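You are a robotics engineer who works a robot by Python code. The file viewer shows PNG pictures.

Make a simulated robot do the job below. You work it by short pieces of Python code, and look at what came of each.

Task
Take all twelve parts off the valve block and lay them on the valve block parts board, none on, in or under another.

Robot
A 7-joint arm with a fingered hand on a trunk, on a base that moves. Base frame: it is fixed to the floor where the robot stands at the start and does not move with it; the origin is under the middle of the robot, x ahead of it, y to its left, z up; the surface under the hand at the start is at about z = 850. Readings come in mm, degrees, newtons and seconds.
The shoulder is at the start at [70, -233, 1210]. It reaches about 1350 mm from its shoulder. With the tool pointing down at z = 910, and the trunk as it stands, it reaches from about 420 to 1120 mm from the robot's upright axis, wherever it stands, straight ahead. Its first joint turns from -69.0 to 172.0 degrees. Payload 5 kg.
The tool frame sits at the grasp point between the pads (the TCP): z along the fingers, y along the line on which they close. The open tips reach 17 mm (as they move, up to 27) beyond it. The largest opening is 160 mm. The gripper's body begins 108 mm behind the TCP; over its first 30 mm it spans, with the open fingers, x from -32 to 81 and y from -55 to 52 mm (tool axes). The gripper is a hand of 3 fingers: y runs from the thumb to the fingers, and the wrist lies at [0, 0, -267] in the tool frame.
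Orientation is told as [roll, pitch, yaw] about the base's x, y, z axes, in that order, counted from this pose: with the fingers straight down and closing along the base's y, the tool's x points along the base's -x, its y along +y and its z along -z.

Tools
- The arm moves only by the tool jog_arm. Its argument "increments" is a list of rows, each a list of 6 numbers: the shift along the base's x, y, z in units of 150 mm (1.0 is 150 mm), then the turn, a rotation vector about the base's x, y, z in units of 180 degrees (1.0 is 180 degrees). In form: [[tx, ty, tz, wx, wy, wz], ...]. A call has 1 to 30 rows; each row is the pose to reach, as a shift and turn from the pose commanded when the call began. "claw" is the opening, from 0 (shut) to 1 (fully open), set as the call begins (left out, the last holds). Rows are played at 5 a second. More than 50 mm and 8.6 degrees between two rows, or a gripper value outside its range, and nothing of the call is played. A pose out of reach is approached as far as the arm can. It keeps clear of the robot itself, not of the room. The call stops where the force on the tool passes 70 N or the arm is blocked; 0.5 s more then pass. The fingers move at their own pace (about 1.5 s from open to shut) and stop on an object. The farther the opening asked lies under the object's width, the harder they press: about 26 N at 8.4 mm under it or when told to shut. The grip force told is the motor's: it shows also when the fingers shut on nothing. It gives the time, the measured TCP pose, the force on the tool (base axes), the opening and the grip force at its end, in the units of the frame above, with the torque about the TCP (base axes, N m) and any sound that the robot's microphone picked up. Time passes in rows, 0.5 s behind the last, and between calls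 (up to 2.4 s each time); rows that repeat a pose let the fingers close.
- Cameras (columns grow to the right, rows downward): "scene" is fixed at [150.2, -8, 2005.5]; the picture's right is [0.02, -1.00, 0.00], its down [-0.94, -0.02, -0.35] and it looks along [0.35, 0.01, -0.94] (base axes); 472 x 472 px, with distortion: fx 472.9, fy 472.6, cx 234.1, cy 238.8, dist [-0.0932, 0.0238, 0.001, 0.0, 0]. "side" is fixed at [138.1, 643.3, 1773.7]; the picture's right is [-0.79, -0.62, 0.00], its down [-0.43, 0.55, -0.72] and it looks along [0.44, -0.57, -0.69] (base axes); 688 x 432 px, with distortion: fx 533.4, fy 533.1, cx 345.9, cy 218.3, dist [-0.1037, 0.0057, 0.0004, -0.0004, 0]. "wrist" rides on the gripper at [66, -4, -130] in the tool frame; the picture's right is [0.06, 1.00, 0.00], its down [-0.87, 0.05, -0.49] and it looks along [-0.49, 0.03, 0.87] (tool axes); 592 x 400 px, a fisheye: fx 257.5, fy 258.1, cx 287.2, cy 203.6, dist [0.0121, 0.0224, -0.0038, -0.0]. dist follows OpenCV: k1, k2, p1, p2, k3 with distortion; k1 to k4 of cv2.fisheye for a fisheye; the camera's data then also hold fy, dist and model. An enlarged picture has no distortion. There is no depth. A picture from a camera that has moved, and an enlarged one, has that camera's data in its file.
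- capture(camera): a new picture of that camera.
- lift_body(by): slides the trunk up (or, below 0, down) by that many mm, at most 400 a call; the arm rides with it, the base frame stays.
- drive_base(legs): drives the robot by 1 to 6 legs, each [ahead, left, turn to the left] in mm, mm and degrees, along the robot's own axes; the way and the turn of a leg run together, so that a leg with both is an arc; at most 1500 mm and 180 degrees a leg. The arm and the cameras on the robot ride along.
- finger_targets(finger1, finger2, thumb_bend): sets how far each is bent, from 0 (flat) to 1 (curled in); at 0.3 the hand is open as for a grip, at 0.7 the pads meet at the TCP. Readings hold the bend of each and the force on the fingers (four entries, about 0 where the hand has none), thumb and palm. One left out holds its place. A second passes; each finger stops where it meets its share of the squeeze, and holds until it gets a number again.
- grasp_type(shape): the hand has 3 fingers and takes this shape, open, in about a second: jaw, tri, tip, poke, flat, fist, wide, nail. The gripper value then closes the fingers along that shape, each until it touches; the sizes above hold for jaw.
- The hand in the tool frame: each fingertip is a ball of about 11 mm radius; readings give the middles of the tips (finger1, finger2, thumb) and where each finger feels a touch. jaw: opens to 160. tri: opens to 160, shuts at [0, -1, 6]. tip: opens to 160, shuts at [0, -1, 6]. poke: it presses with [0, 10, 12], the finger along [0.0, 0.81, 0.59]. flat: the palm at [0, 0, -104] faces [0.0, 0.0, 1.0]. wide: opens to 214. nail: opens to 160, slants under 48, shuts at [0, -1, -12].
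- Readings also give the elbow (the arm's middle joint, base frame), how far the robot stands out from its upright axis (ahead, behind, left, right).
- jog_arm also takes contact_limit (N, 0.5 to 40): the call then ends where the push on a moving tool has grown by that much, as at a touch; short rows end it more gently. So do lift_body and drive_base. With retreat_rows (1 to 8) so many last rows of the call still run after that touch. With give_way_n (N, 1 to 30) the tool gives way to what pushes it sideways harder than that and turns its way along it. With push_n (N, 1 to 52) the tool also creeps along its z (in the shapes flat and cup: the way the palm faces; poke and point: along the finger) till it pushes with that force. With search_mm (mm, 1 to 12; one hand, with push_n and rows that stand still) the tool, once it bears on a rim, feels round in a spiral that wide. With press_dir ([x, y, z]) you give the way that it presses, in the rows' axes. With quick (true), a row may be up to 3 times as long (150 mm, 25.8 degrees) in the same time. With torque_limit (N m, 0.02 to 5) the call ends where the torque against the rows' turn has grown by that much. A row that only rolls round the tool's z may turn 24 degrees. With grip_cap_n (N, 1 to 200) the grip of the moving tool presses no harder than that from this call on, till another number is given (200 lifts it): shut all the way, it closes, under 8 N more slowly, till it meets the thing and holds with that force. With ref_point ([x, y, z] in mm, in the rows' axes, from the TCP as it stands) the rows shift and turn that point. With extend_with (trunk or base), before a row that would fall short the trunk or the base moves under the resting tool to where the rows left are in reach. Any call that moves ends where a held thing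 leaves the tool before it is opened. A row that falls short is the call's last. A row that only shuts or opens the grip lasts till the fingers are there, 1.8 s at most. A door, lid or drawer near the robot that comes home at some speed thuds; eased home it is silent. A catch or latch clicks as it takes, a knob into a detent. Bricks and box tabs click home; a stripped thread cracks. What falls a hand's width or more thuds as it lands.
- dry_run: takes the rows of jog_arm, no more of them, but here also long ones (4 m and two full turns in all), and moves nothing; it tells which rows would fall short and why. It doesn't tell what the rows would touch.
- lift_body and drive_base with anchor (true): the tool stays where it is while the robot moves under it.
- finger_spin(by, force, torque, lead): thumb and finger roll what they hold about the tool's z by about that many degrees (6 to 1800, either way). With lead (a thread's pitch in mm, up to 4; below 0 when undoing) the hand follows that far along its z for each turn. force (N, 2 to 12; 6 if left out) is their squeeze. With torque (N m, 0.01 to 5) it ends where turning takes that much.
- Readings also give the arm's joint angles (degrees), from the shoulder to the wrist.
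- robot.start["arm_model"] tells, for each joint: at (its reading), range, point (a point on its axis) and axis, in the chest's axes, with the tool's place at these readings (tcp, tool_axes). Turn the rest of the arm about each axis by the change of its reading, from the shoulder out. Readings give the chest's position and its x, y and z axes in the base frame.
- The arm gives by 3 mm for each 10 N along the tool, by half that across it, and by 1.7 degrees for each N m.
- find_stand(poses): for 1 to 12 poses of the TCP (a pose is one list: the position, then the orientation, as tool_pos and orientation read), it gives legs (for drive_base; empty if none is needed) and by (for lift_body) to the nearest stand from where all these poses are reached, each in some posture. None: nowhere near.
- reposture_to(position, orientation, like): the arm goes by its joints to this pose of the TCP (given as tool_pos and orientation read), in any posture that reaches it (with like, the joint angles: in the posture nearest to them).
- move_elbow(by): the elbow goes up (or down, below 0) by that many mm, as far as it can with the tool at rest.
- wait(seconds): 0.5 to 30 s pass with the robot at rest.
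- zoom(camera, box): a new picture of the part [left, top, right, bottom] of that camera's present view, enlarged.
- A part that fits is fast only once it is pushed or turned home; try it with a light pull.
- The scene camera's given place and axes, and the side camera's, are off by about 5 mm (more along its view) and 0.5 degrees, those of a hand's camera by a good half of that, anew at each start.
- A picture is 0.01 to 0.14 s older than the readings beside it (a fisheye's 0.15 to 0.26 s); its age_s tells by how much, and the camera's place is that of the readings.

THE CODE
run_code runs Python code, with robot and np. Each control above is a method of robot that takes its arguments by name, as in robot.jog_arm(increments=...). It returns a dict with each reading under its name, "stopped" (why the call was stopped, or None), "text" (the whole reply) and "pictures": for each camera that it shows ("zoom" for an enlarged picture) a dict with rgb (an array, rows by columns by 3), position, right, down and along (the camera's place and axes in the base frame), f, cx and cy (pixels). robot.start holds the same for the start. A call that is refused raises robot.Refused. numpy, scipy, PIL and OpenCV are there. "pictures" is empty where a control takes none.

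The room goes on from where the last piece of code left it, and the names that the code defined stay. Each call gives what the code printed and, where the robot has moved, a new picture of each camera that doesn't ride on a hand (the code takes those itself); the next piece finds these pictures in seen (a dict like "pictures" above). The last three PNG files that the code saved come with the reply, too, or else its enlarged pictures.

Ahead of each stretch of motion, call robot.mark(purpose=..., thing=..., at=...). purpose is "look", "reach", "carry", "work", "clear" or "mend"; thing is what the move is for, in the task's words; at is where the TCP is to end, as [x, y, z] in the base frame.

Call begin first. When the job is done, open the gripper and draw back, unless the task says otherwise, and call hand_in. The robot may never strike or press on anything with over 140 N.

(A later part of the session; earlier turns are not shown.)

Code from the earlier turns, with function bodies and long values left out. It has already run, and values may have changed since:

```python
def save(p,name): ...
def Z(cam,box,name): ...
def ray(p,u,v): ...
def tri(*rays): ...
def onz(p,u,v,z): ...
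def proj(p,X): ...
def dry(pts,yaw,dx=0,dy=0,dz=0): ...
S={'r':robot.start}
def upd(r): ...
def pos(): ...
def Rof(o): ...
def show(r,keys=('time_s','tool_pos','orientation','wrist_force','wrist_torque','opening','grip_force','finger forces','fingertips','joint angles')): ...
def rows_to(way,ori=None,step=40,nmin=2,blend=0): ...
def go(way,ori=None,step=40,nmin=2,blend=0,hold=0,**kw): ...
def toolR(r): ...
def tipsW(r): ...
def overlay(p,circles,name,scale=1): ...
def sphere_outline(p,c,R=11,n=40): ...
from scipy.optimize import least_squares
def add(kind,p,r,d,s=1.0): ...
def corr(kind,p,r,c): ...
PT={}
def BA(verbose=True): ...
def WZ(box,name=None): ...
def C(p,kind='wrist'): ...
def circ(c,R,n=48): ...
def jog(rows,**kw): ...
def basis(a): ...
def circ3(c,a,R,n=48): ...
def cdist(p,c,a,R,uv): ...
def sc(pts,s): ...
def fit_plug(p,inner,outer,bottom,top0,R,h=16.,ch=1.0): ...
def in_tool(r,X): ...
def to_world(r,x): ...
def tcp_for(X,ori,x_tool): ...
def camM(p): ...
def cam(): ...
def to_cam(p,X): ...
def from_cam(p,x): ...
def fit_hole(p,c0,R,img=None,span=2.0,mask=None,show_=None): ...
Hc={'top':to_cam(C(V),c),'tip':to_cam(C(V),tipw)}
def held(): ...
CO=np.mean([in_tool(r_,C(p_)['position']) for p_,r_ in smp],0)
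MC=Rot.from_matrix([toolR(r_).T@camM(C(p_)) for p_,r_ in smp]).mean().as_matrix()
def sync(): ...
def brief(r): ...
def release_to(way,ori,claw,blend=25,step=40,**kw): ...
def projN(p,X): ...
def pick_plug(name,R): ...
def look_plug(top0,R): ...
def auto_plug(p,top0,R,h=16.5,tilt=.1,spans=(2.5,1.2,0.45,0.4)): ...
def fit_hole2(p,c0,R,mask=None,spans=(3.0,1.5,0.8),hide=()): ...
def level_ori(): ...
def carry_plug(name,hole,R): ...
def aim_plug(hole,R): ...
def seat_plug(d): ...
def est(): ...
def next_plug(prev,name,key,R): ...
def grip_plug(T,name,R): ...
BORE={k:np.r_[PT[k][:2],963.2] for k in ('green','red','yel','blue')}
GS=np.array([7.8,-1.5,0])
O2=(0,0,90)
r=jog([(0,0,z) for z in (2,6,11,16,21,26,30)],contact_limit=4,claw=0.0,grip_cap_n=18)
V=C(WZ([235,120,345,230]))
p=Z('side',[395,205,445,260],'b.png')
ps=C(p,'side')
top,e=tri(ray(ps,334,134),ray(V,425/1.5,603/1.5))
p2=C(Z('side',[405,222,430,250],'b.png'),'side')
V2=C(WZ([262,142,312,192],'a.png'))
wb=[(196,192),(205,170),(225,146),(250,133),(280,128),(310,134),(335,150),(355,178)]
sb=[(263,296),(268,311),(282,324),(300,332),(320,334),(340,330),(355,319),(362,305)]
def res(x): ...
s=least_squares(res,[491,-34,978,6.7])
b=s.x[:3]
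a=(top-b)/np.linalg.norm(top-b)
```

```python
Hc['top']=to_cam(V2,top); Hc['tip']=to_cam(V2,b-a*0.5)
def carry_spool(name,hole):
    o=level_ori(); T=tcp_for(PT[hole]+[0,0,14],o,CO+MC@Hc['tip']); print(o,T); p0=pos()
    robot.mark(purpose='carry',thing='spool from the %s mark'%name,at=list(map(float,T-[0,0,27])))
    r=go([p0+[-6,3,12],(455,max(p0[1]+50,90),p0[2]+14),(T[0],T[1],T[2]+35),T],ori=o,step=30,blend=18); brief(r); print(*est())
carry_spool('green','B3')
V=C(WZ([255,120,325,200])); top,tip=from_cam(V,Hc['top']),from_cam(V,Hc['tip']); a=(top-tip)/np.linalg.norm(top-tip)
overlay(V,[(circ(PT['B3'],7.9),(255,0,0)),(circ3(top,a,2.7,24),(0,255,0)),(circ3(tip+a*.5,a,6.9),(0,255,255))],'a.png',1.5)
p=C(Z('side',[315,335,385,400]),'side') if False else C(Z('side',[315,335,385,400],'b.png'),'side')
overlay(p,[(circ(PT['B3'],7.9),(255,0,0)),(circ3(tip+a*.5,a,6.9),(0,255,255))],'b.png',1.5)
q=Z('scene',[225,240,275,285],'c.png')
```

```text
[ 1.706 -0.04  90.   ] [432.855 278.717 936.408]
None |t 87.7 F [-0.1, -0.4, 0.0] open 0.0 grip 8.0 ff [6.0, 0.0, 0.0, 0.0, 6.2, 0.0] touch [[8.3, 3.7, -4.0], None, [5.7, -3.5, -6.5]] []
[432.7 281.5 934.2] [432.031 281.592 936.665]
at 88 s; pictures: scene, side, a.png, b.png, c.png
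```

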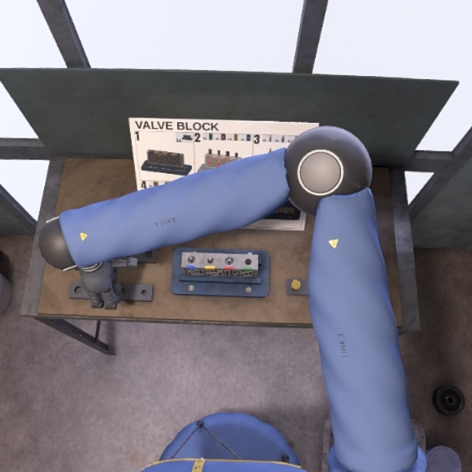

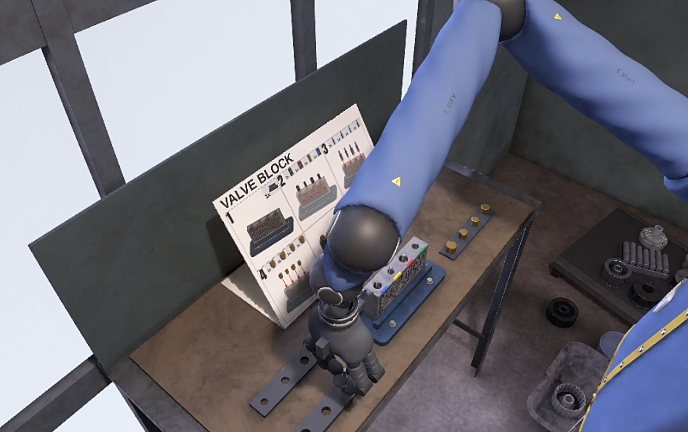

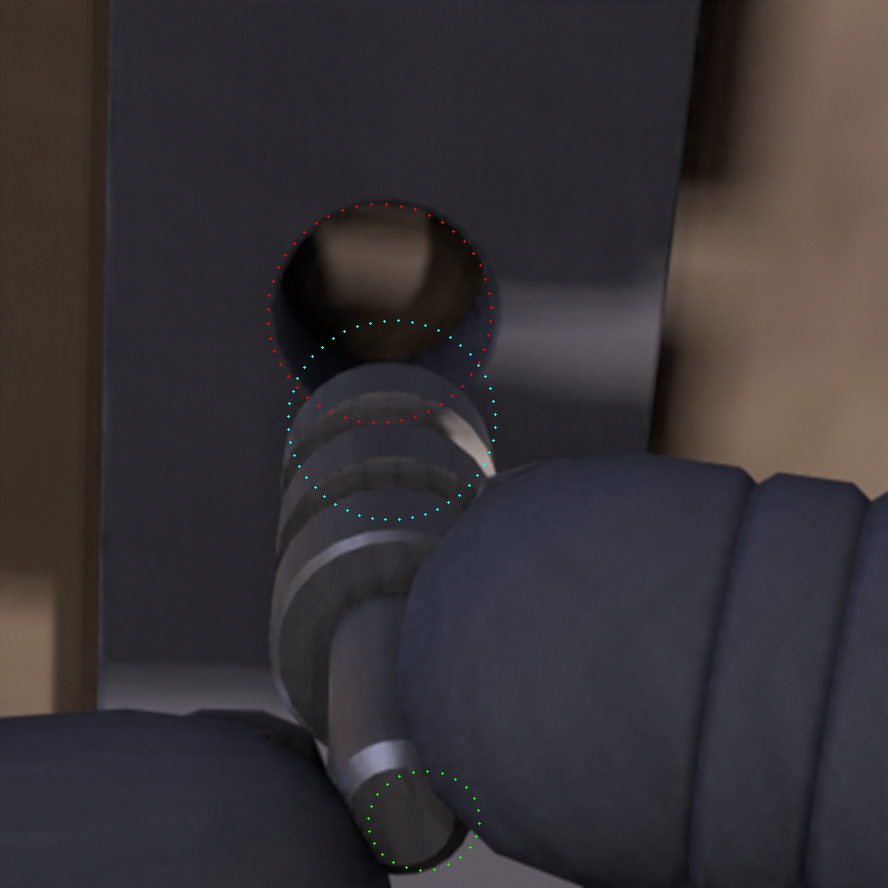

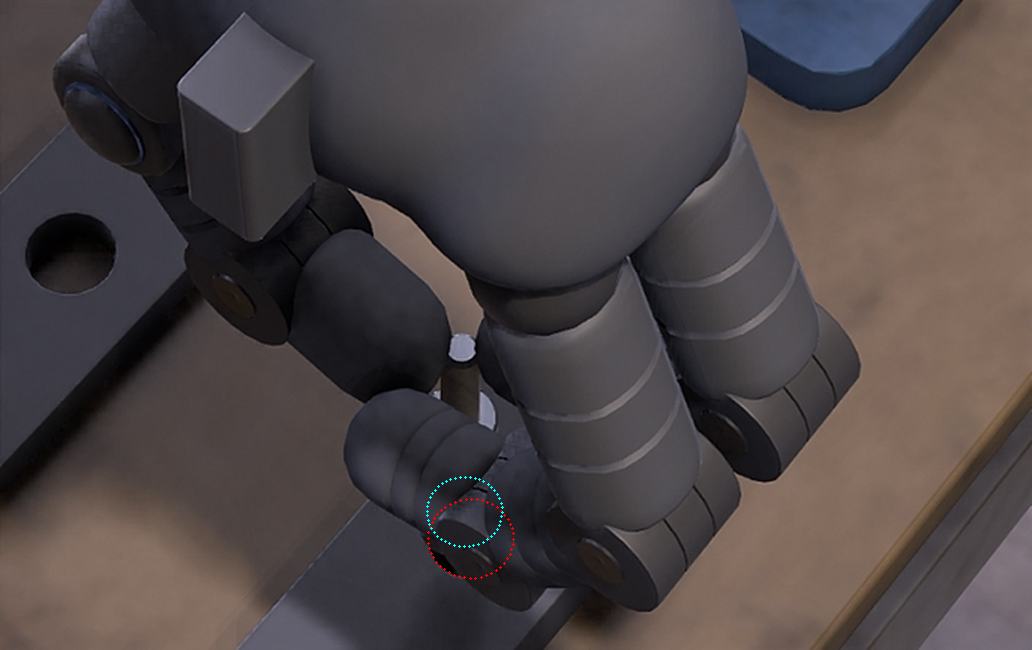

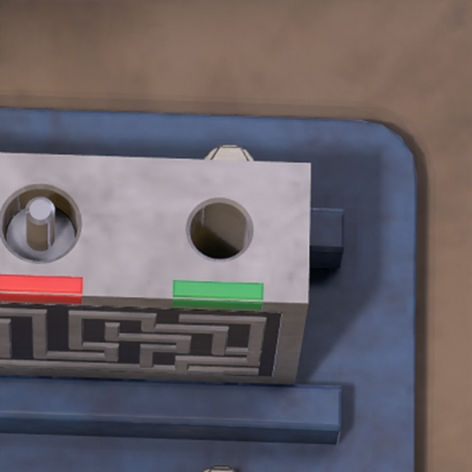

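```python
def fit_spool(V,topuv,arc,R,s=1.5,L=57.5,ztool=-12.0):
    z=to_world(S['r'],[7.3,0,ztool])[2]
    (u,v),=sc([topuv],s); top=onz(V,u,v,z); arc=sc(arc,s)
    def res(x):
        a=np.r_[x,1.]; a/=np.linalg.norm(a); return cdist(V,top-a*L,a,R,arc)
    so=least_squares(res,[0,0]); a=np.r_[so.x,1.]; a/=np.linalg.norm(a); b=top-a*L
    Hc['top']=to_cam(V,top); Hc['tip']=to_cam(V,b-a*.5)
    print('top',top,'bottom',b,'tilt',np.degrees(so.x),'res',np.abs(so.fun).max()); return top,b,a
print(tri(ray(p,461/1.5,347/1.5),ray(V,408/1.5,820/1.5)), to_world(S['r'],[7.3,0,-12]))
top,b,a=fit_spool(V,(408,820),[(287,445),(300,410),(325,383),(355,367),(390,362),(425,368),(455,385),(480,417)],6.9)
h,n,q=fit_hole2(V,PT['B3'],7.9,mask=lambda t:t>170 or t<10,spans=(1.5,0.8)); print(h,n,q)
overlay(V,[(circ(h,7.9),(255,0,0)),(circ3(top,a,2.7,24),(0,255,0)),(circ3(b,a,6.9),(0,255,255)),(circ3(top-a*21.7,a,6.9),(0,255,255))],'a.png',1.5)
```

```text
(array([432.841, 274.358, 949.046]), [np.float64(0.03556822101781427), np.float64(0.03556822101776813)]) [432.393 274.334 948.684]
top [432.863 274.547 948.684] bottom [432.303 277.179 891.247] tilt [ 0.559 -2.625] res 0.022030450879586105
[432.395 271.297 876.597] 50 0.76
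at 88 s; pictures: a.png
```

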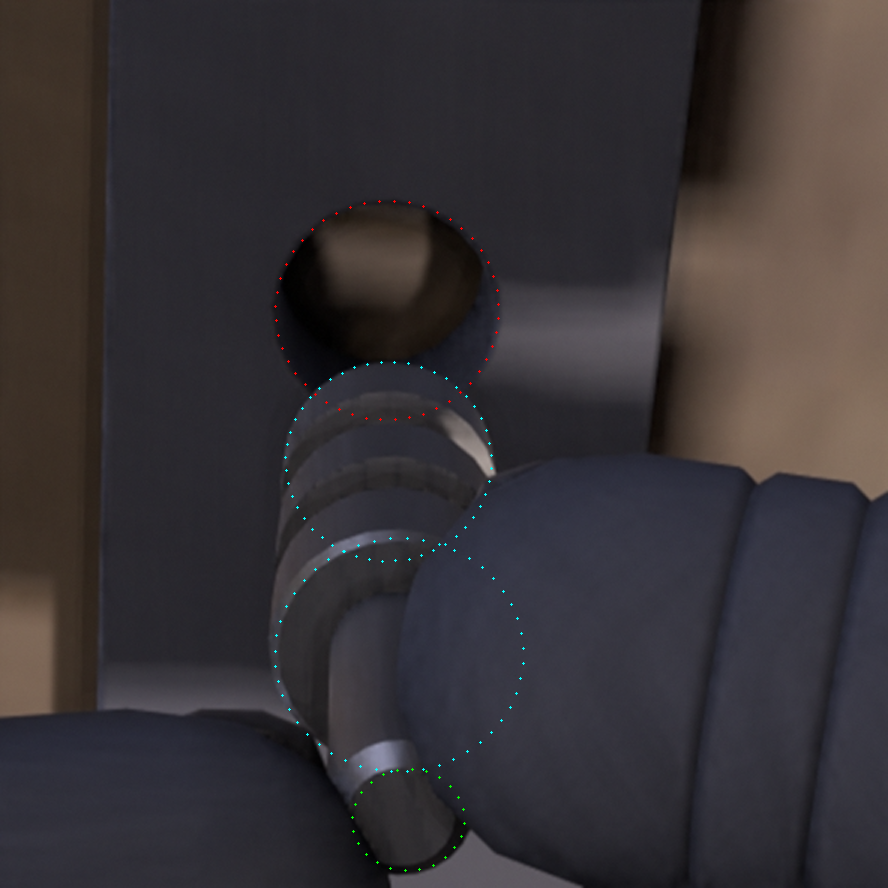

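```python
def move_tip(X,n=3,**kw):
    o=level_ori(); T=tcp_for(X,o,CO+MC@Hc['tip']); d=T-pos(); rv=(Rof(o)*Rof(S['r']['orientation']).inv()).as_rotvec(degrees=True)
    fr=[(i+1)/n for i in range(n)]
    return jog([(*(d[:2]*min(1,f*1.3)),d[2]*f,*(rv*min(1,f*1.3))) for f in fr],**kw)
r=move_tip(h+[0,0,5]); brief(r); print(*est())
def look_spool(hole,R,box=[255,120,325,200]):
    V=C(WZ(box)); top,tip=from_cam(V,Hc['top']),from_cam(V,Hc['tip']); a=(top-tip)/np.linalg.norm(top-tip); print('tip',tip,np.degrees(a[:2]))
    overlay(V,[(circ(PT[hole],R+1),(255,0,0)),(circ3(top,a,2.7,24),(0,255,0)),(circ3(tip+a*.5,a,R),(0,255,255))],'a.png',1.5); return V
V=look_spool('B3',6.9)
```

```text
None |t 88.6 F [-0.4, -0.6, 0.2] open 0.0 grip 7.7 ff [5.9, 0.0, 0.1, 0.0, 6.1, 0.0] touch [[9.1, 3.1, -3.6], None, [6.2, -4.1, -6.2]] []
[432.7 275.5 925.6] [432.089 277.503 927.671]
tip [432.418 271.163 881.983] [ 0.431 -0.19 ]
at 89 s; pictures: scene, side, a.png
```

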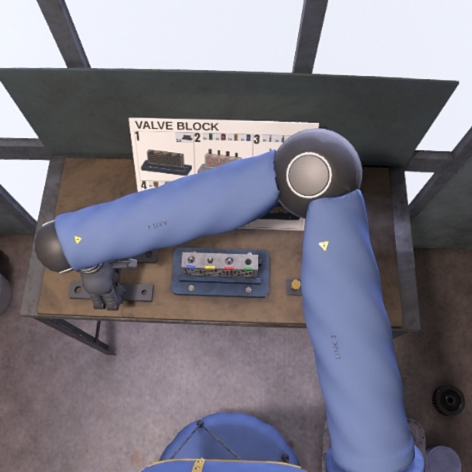

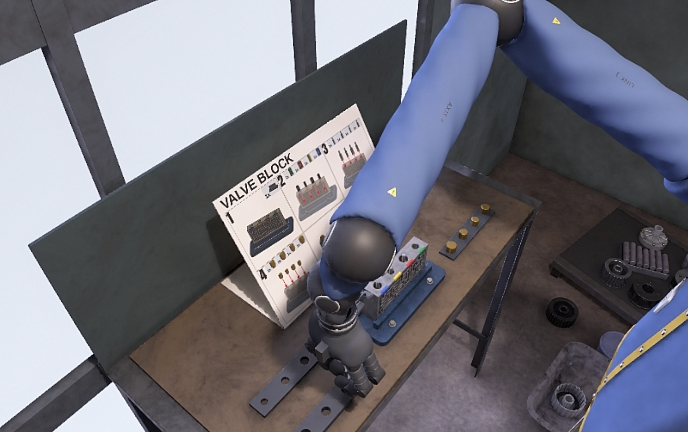

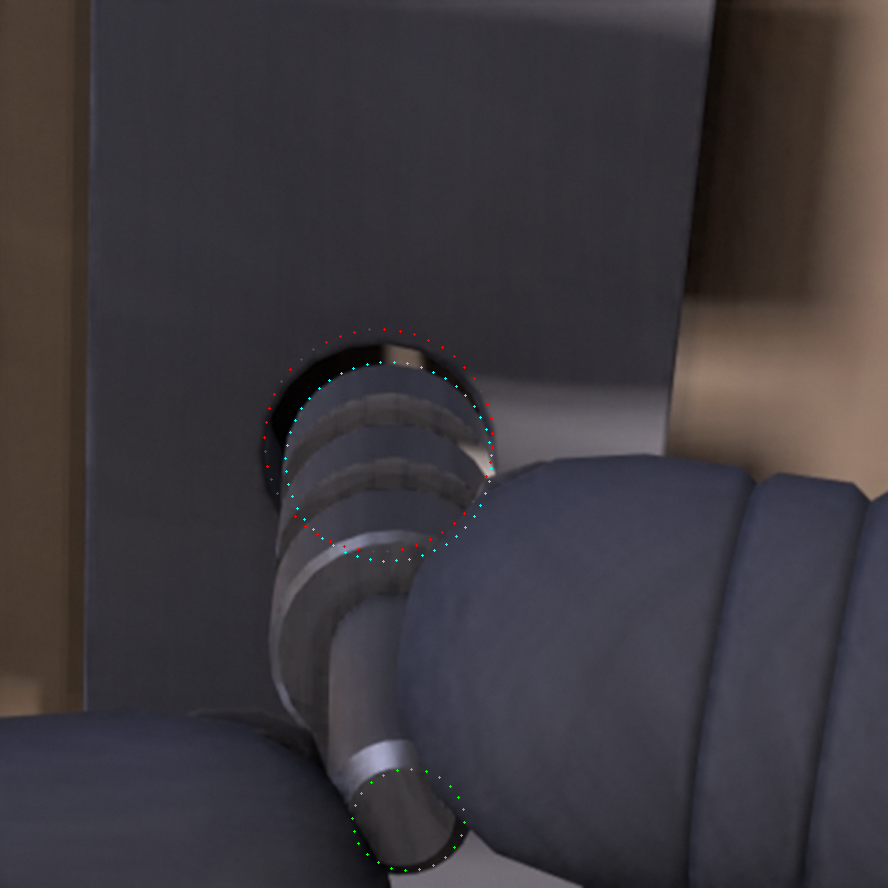

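```python
h,n,q=fit_hole2(V,PT['B3']+[0,.8,0],7.9,mask=lambda t:t>215 or t<20,spans=(1.0,0.6)); print(h,n,q)
d=h-from_cam(V,Hc['tip']); print(d)
d[1]-=0.3
r=jog([(d[0],d[1],-2),(d[0],d[1],-5),(d[0],d[1],-9),(d[0],d[1],-13),(d[0],d[1],-16),(d[0],d[1],-18.5)],contact_limit=2); brief(r); print(*est())
V=look_spool('B3',6.9)
```

```text
[433.029 272.696 876.597] 41 0.8780487804878049
[ 0.611  1.533 -5.386]
None |t 90.1 F [-0.5, -0.7, 0.7] open 0.0 grip 7.8 ff [6.3, 0.1, 0.0, 0.0, 6.2, 0.0] touch [[8.4, 3.3, -4.1], None, [5.8, -3.6, -6.2]] []
[432.  279.4 907. ] [431.562 278.131 909.231]
tip [432.006 271.699 863.557] [ 0.292 -0.074]
at 90 s; pictures: scene, side, a.png
```

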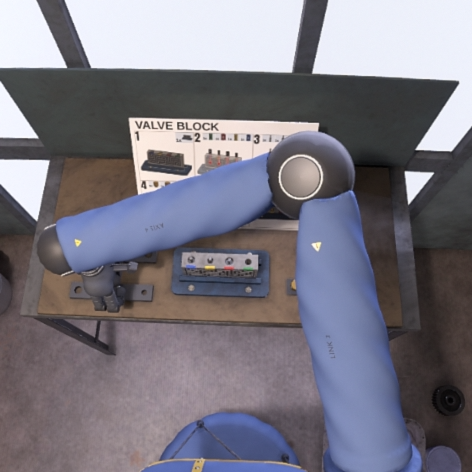

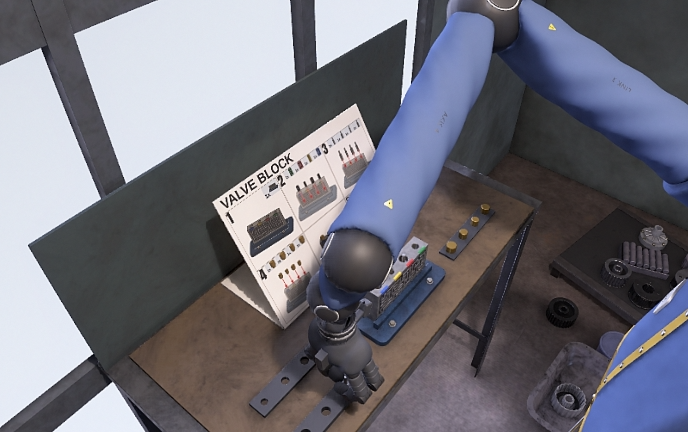

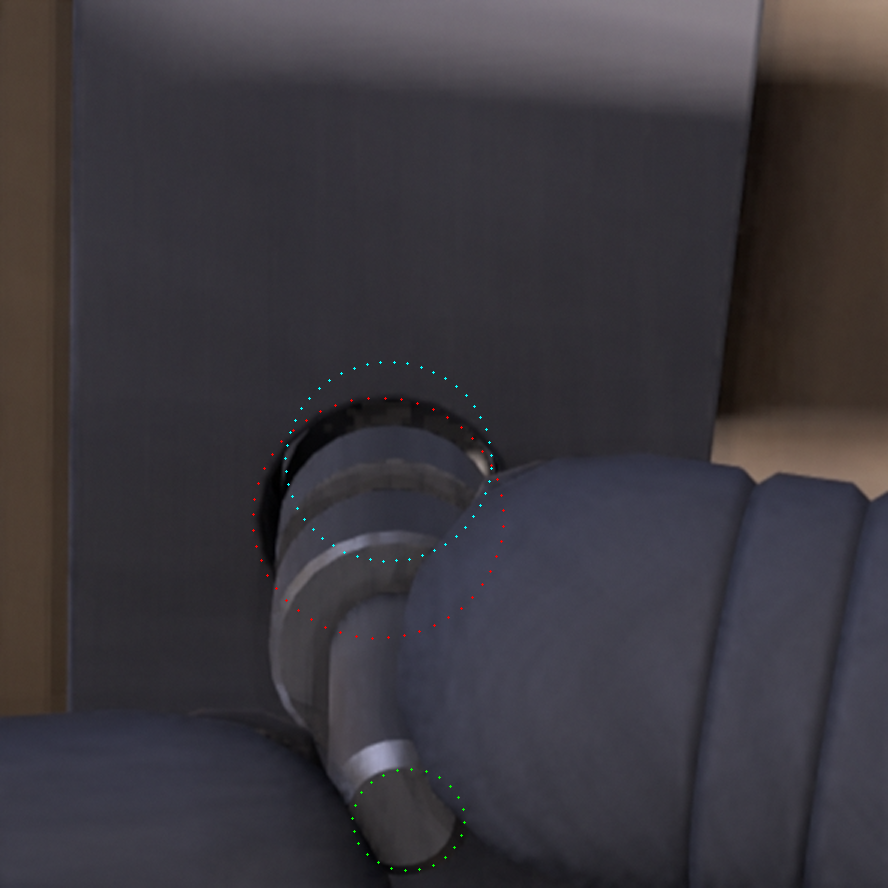

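```python
def next_spool(prev,name,key):
    T=tcp_for(BORE[key],O2,GS)
    robot.mark(purpose='clear',thing='spool from the %s mark'%prev,at=list(map(float,pos()+[0,0,25])))
    r=jog([(0,0,0),(0,0,8),(0,0,25)],claw=0.08); brief(r); sync(); p0=pos()
    robot.mark(purpose='reach',thing='spool at the %s mark'%name,at=list(map(float,T-[0,0,2])))
    r=go([(p0[0]+10,max(p0[1]-50,190),985),(485,max(T[1]+10,120),1003),(T[0],T[1],1000),T+[0,0,15]],ori=O2,blend=16); brief(r); print(*est())
next_spool('green','red','red')
V=C(WZ([235,140,345,250])); overlay(V,[(circ(BORE['red']+[0,0,12],2.7,24),(0,255,0))],'a.png',1.5)
B=C(WZ([255,60,335,140],'b.png'))
p=C(Z('side',[315,345,385,410],'c.png'),'side')
```

```text
None |t 92.0 F [-0.3, 0.2, 0.1] open 11.4 grip 0.0 ff [0.0, 0.1, 0.0, 0.0, 0.0, 0.0] touch None []
None |t 94.5 F [-0.1, -0.3, 0.5] open 11.4 grip 0.1 ff [0.0, 0.0, 0.0, 0.1, 0.0, 0.1] touch None []
[489.9  14.9 975.8] [488.559  15.355 977.178]
at 94 s; pictures: scene, side, a.png, b.png, c.png
```

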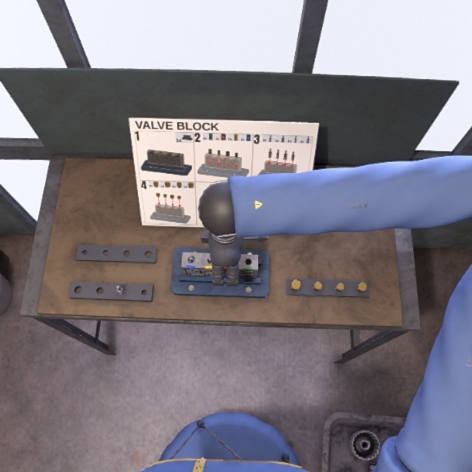

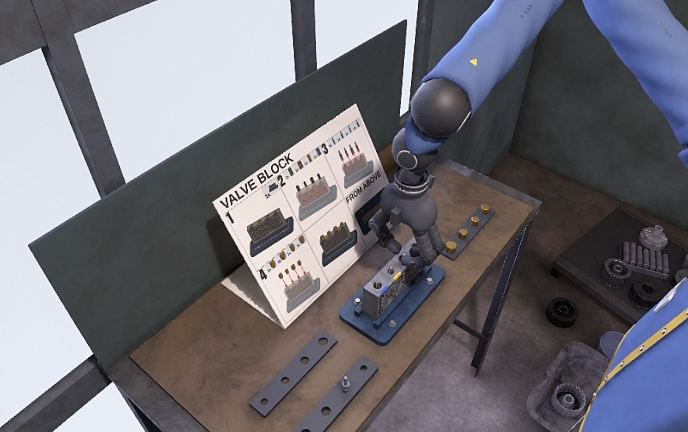

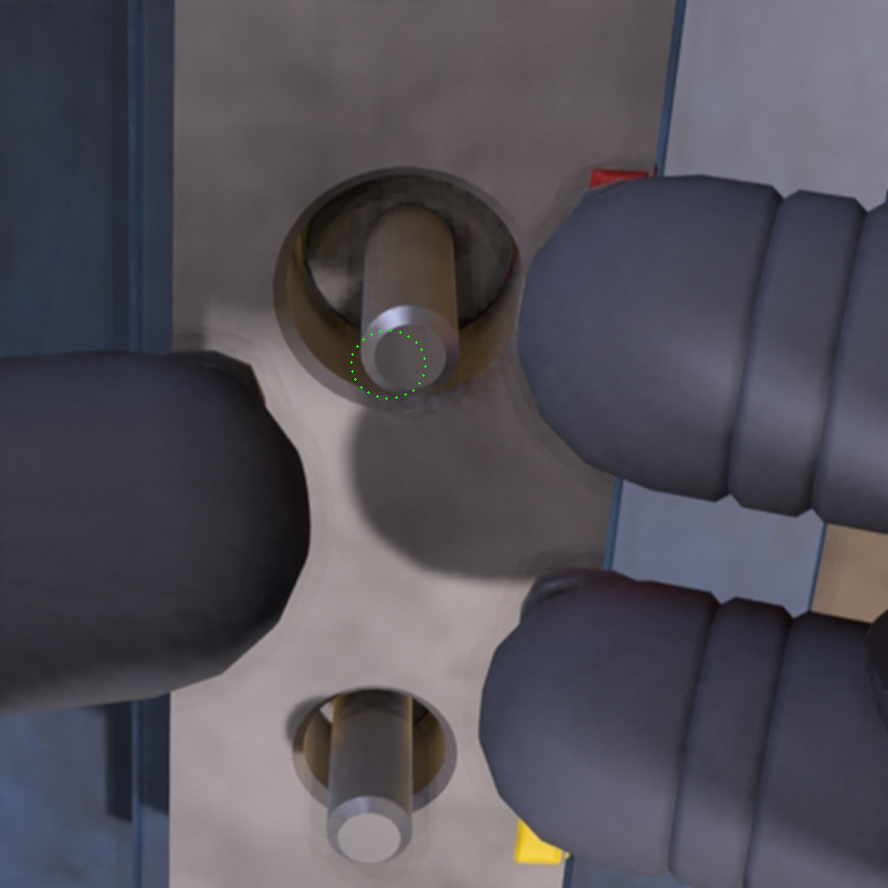

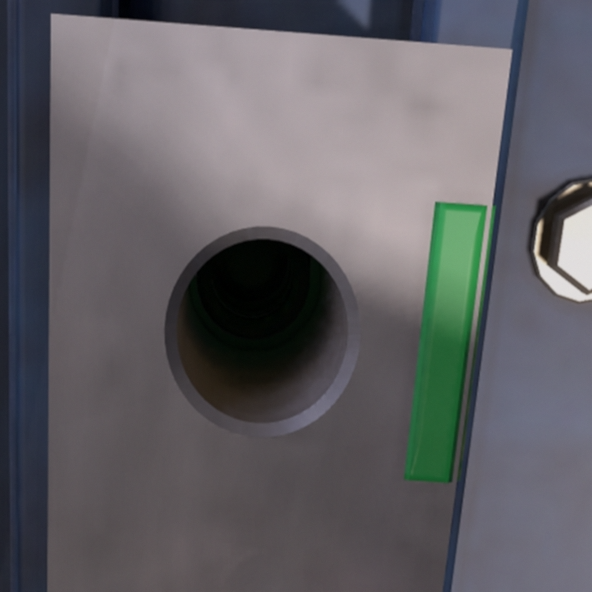

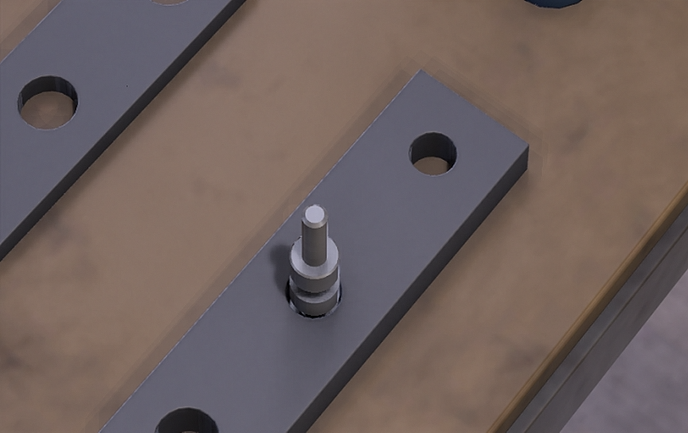

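```python
B=C(WZ([268,88,304,124]))
B2=dict(B); B2['rgb']=(255*np.clip(np.asarray(B['rgb'])/255.*3.0,0,1)**0.55).astype('uint8')
h,n,q=fit_hole2(B,BORE['green'],8.0,spans=(2,1,.6)); print(h,n,q,B['position'])
overlay(B2,[(circ(h,8.0),(255,0,0)),(circ(h-[0,0,46],7),(255,255,0))],'a.png',1.5)
```

```text
[489.743 -34.313 963.2  ] 90 0.6555555555555556 [ 492.243  -52.607 1107.48 ]
at 94 s; pictures: a.png
```

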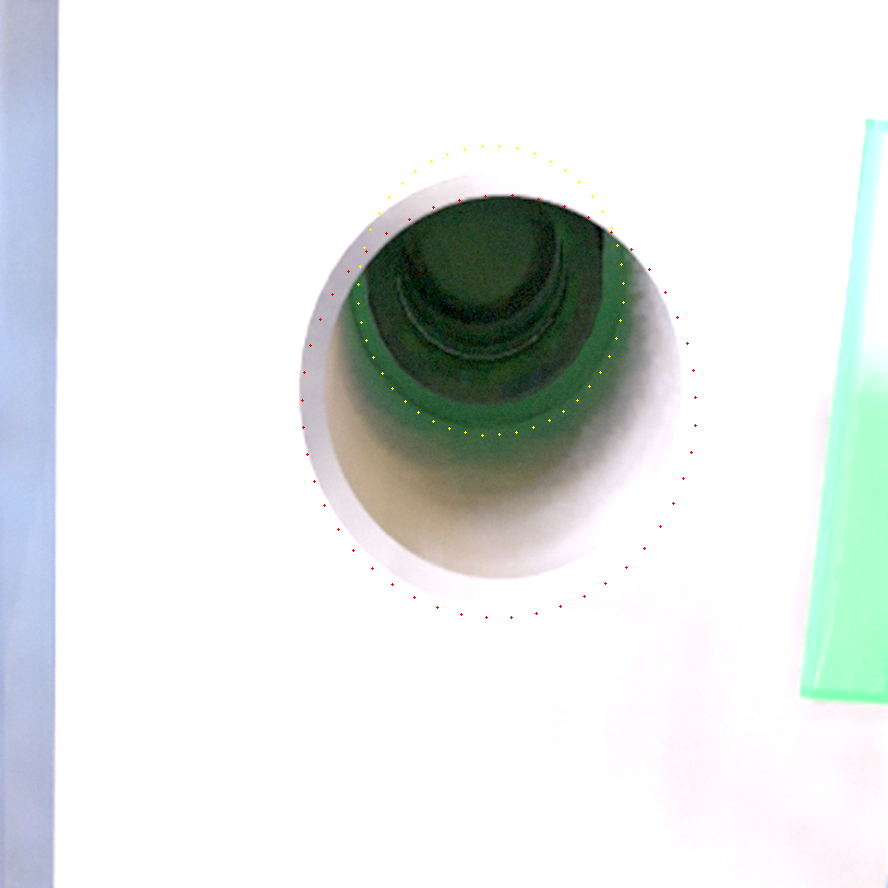

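```python
def grip_spool(V,uv,name):
    t=np.array(r['tool_pos']); dzc=(pos()[2]-t[2])/2
    (u,v),=sc([uv],1.5); st=onz(V,u,v,975.0+dzc+0.0); print(st,in_tool(S['r'],st))
    T=tcp_for(st,O2,GS); d=T-pos(); rv=(Rof(O2)*Rof(S['r']['orientation']).inv()).as_rotvec(degrees=True)
    dz=960.6-(pos()[2]-dzc); print(d,dz)
    q=jog([(d[0]*.7,d[1]*.7,dz*.3,*rv*.7),(d[0],d[1],dz*.6,*rv),(d[0],d[1],dz+3,*rv),(d[0],d[1],dz+1,*rv),(d[0],d[1],dz-0.3,*rv),(d[0],d[1],dz-1.5,*rv)],contact_limit=2.0); brief(q); print(*est())
    V=C(WZ([235,140,345,250])); overlay(V,[],'a.png',1.5)
    return q
r=S['r'].copy(); r['tool_pos']=[489.9,14.9,975.8]
r=grip_spool(V,(409,356),'red')
```

```text
[489.6     8.673 975.689] [ 6.679 -1.037  1.505]
[-0.459  1.118 -1.489] -15.888863724556472
stopped in row 6: the force on the tool changed by as much as was asked; the commanded pose now lies on the row's line, as far along as the tool got |t 96.1 F [0.2, 1.0, 0.6] open 11.7 grip 0.0 ff [0.0, 0.1, 0.1, 0.0, 0.4, 0.0] touch [None, None, [0.0, -18.0, -0.6]] []
[489.2  16.9 960.7] [489.273  17.901 962.052]
at 96 s; pictures: scene, side, a.png
```

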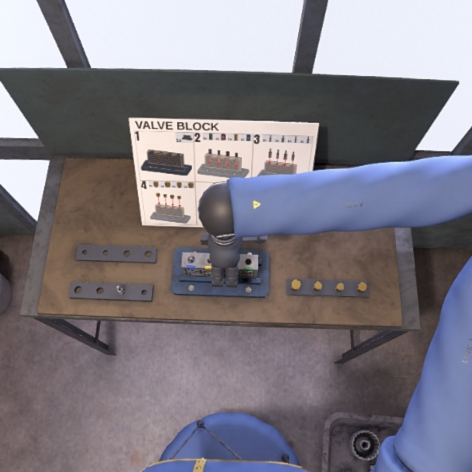

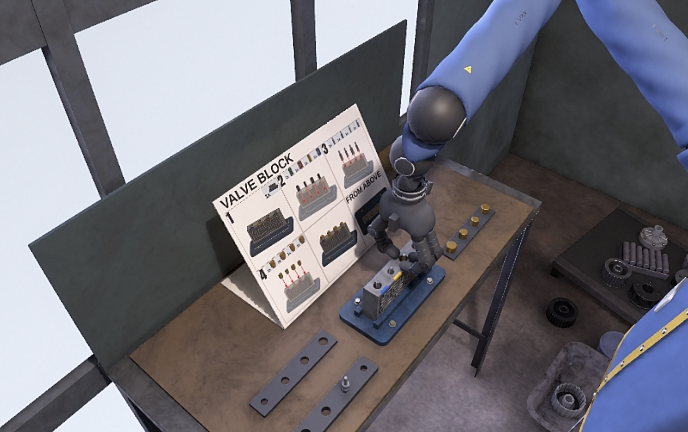

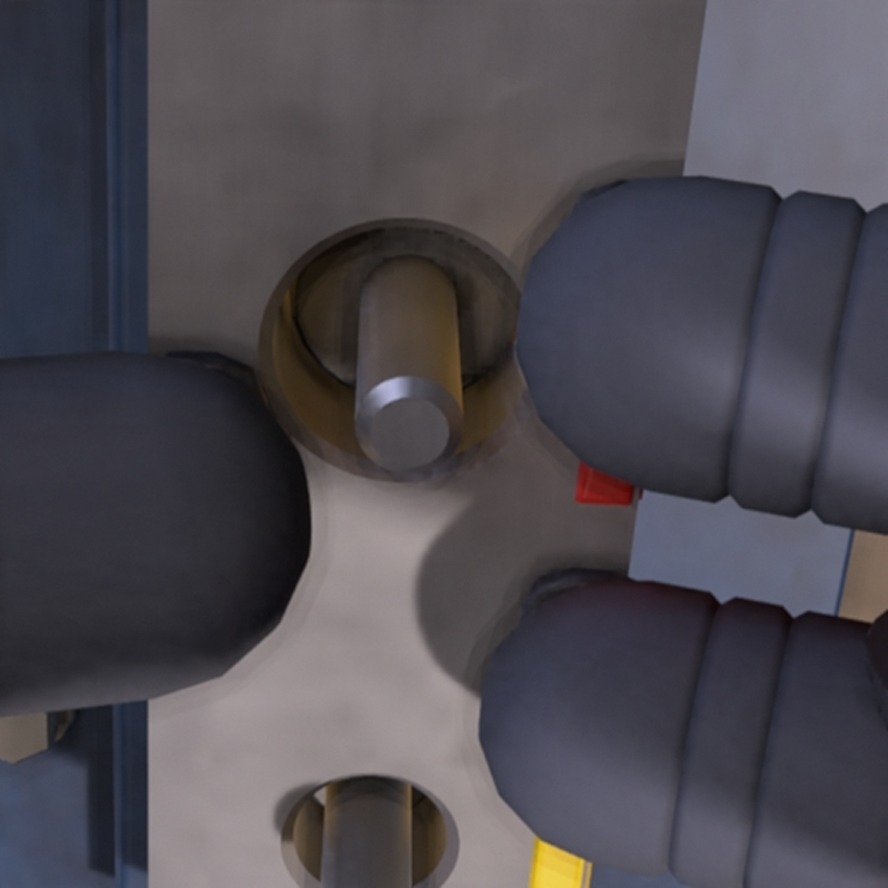

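```python
def pull_spool(name):
    r=jog([(0,0,0)]*4,claw=0.0,grip_cap_n=18); brief(r)
    if min(r['finger forces'][0],r['finger forces'][4])<2: print('CHECK'); return False
    robot.mark(purpose='carry',thing='spool from the %s mark'%name,at=list(map(float,pos()+[0,0,64])))
    r=jog([(0,0,z) for z in (2,5,9,14,19,24,29,34,39,44,49,54,59,64)],contact_limit=4); brief(r); print(*est())
    return r['stopped'] is None
ok=pull_spool('red')
V=C(WZ([255,120,325,200])); overlay(V,[],'a.png',1.5)
p=C(Z('side',[380,215,440,275],'b.png'),'side')
```

```text
None |t 97.6 F [1.4, 0.3, 0.1] open 0.0 grip 18.4 ff [10.6, 0.0, 0.0, 0.0, 12.5, 0.0] touch [[8.1, 3.5, -3.1], None, [5.6, -2.8, -3.7]] []
stopped in row 3: the force on the tool changed by as much as was asked; the commanded pose now lies on the row's line, as far along as the tool got |t 98.8 F [1.5, -0.1, 0.0] open 0.0 grip 18.2 ff [12.4, 0.1, 0.0, 0.0, 16.6, 0.0] touch [[8.9, 4.2, -2.4], None, [4.3, -3.4, -3.8]] []
[491.   17.3 964.2] [490.732  17.497 964.55 ]
at 99 s; pictures: scene, side, a.png, b.png
```

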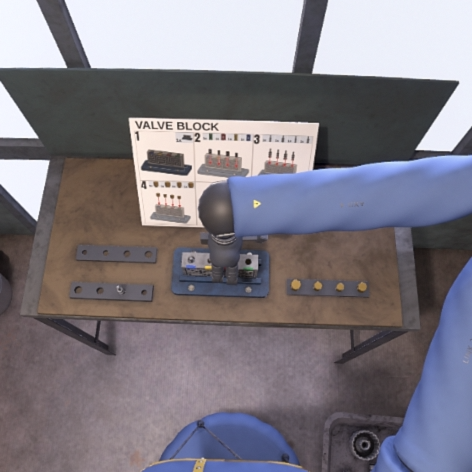

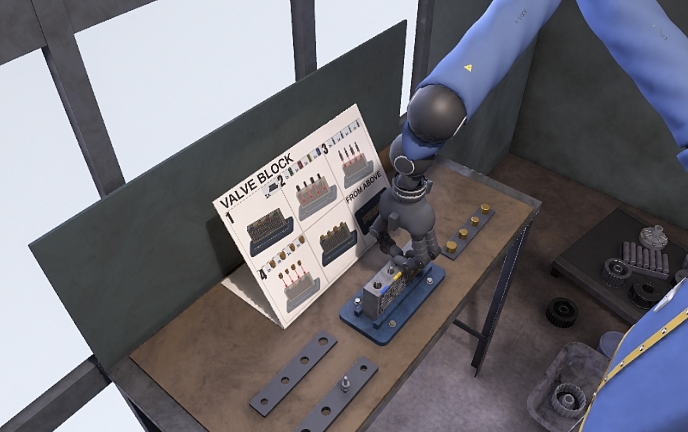

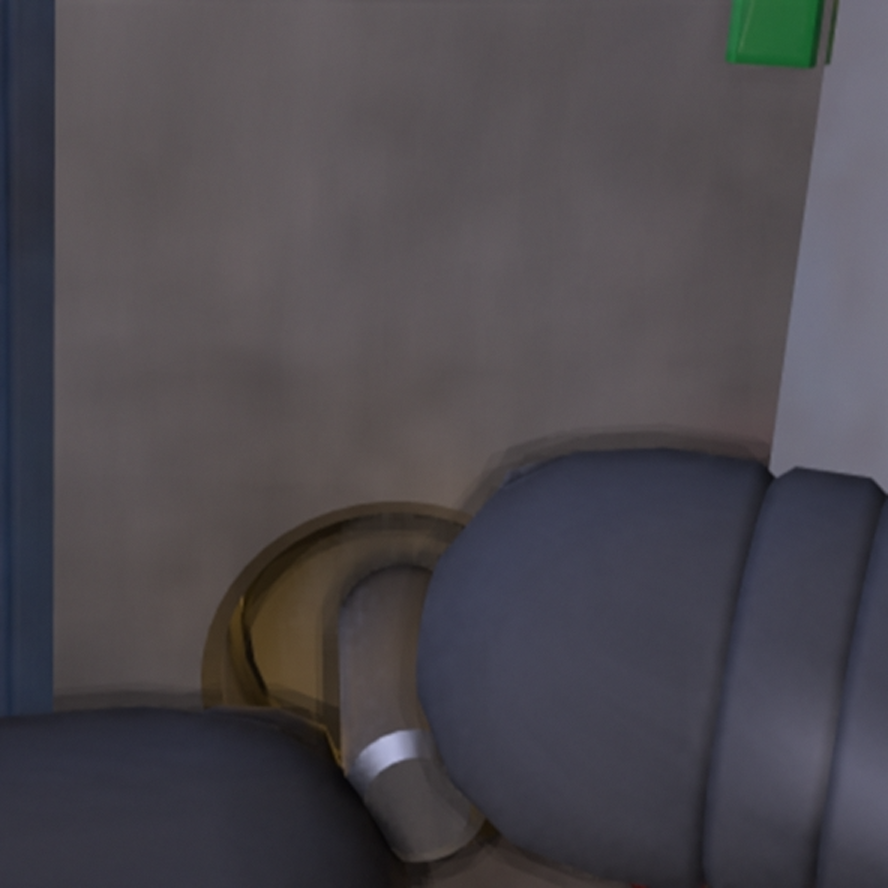

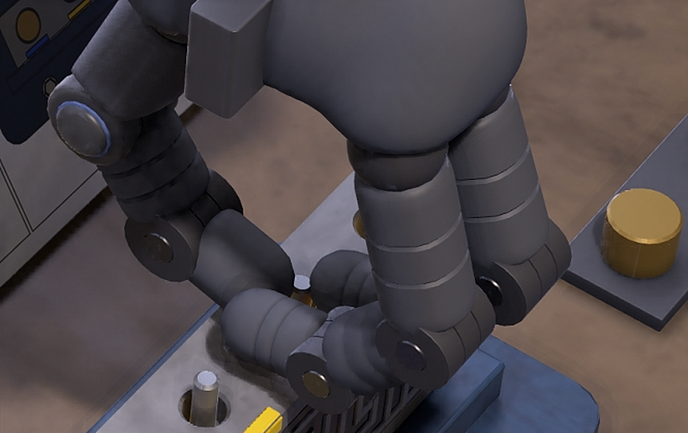

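```python
r=jog([(0.6,0,z) for z in (1,4,8,13,18,23,28,33,38,43,48,53,58,61)],contact_limit=6,claw=0.0,grip_cap_n=12); brief(r); print(*est())
V=C(WZ([255,120,325,200])); overlay(V,[],'a.png',1.5)
p=C(Z('side',[380,215,440,275],'b.png'),'side')
```

```text
None |t 102.0 F [-1.1, -0.1, -1.1] open 0.0 grip 12.1 ff [10.1, 0.1, 0.0, 0.0, 11.1, 0.1] touch [[9.4, 4.4, -3.5], None, [5.0, -3.2, -3.4]] []
[ 490.7   17.4 1024.3] [ 489.      17.697 1026.06 ]
at 102 s; pictures: scene, side, a.png, b.png
```

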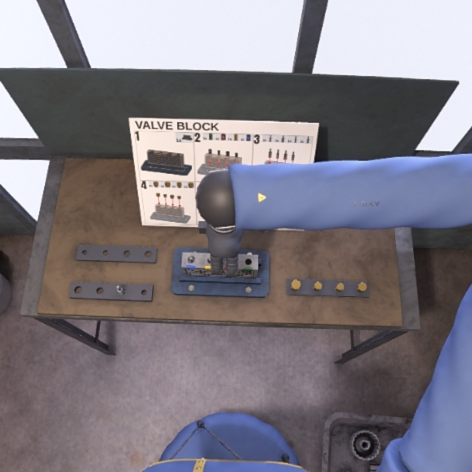

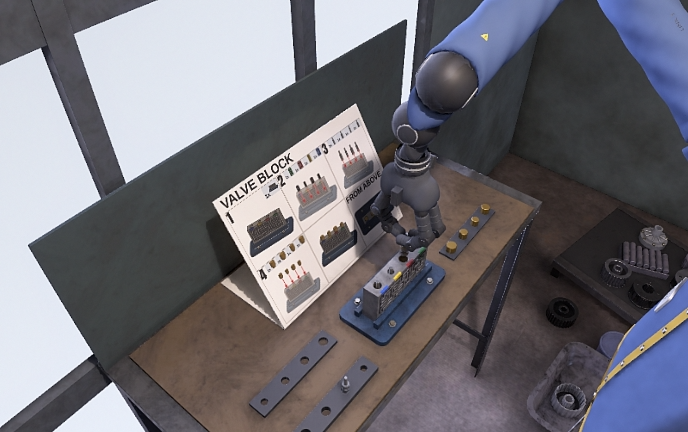

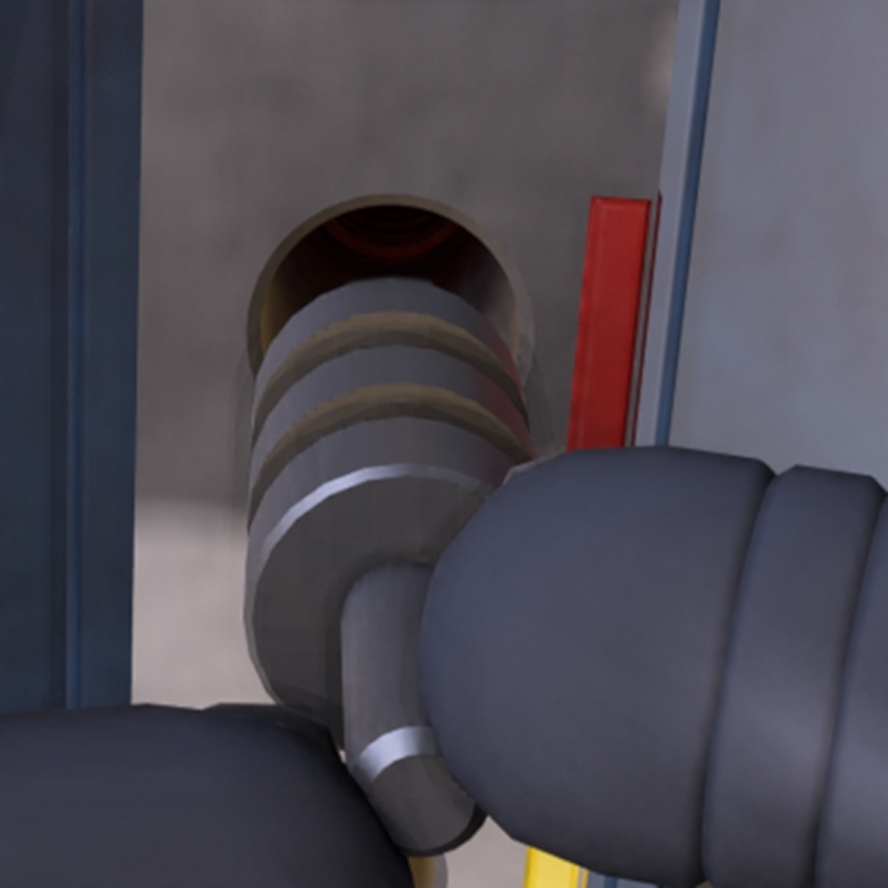

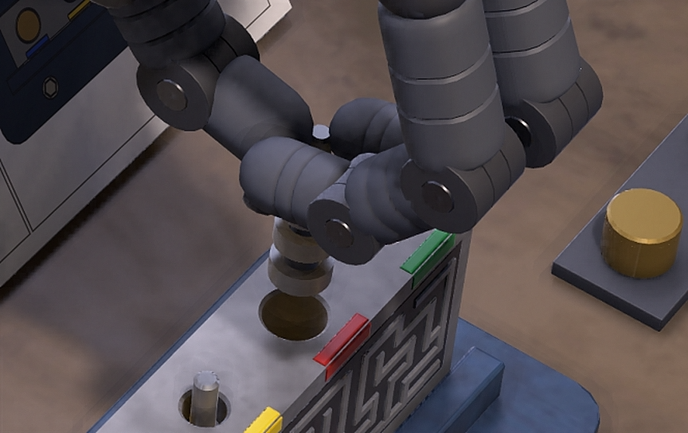

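```python
print(in_tool(S['r'],tri(ray(p,321,132),ray(V,421/1.5,802/1.5))[0]))
top,b,a=fit_spool(V,(421,802),[(254,380),(270,345),(298,313),(335,289),(385,277),(430,282),(470,305),(505,345)],8.9)
carry_spool('red','B1')
V=look_spool('B1',8.9)
```

```text
[  7.899   0.039 -11.717]
top [ 488.981    9.6   1038.058] bottom [490.457   9.746 980.577] tilt [-1.472 -0.146] res 0.136201621929116
[ 1.853  0.13  90.   ] [433.459 389.725 936.585]
None |t 106.9 F [0.3, 0.1, -0.1] open 0.0 grip 11.5 ff [9.5, 0.0, 0.1, 0.0, 10.5, 0.1] touch [[9.4, 3.6, -3.1], None, [5.6, -3.2, -4.2]] []
[434.4 389.1 934.5] [434.631 388.749 934.86 ]
tip [435.167 380.562 888.898] [-0.324  0.149]
at 107 s; pictures: scene, side, a.png
```

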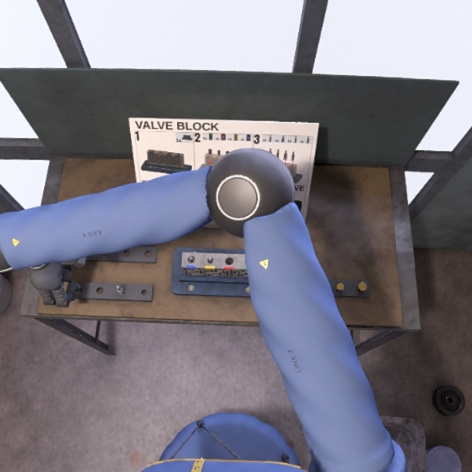

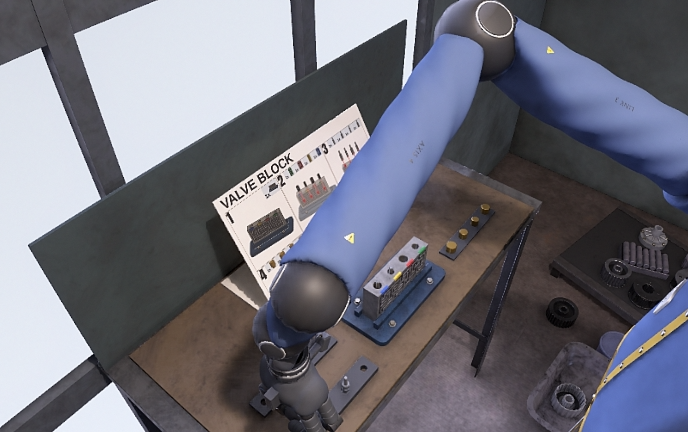

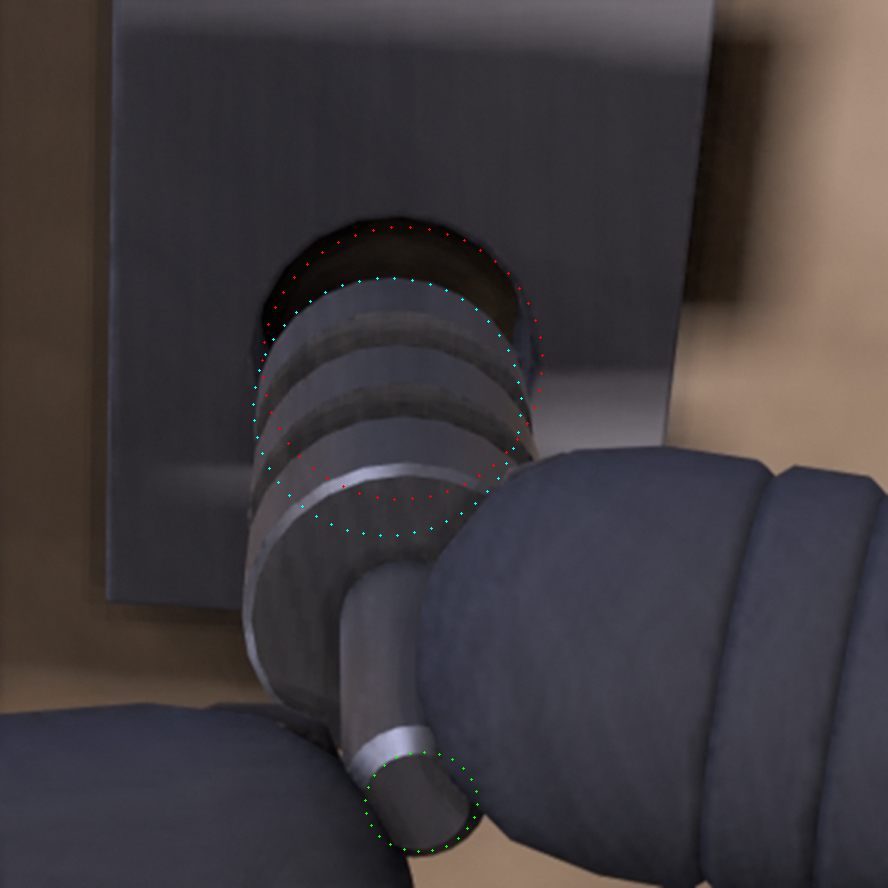

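```python
def seat_spool(V,hole,R,guess=(0,0)):
    h,n,q=fit_hole2(V,PT[hole]+[*guess,0],R+1,mask=lambda t:t>200 or t<5,spans=(1.2,0.7)); d=h-from_cam(V,Hc['tip']); print(h,n,q,d)
    if q<0.6 or np.linalg.norm(d[:2])>3: print('CHECK'); return
    r=jog([(d[0]*.7,d[1]*.7,d[2]*.3),(d[0],d[1],d[2]*.65)]+[(d[0],d[1],d[2]+z) for z in (0,-4,-8,-11,-13.3)],contact_limit=2.5); brief(r); print(*est())
    return look_spool(hole,R)
V=seat_spool(V,'B1',8.9,(0.6,-0.7))
```

```text
[434.428 381.121 876.6  ] 41 0.926829268292683 [ -0.739   0.559 -12.298]
None |t 108.7 F [-0.4, -1.2, -0.9] open 0.0 grip 12.0 ff [10.3, 0.1, 0.1, 0.0, 11.3, 0.1] touch [[9.4, 3.6, -2.4], None, [5.1, -2.6, -4.5]] []
[435.  390.9 908.8] [434.329 390.33  910.814]
tip [434.893 382.184 864.845] [-0.328  0.1  ]
at 109 s; pictures: scene, side, a.png
```

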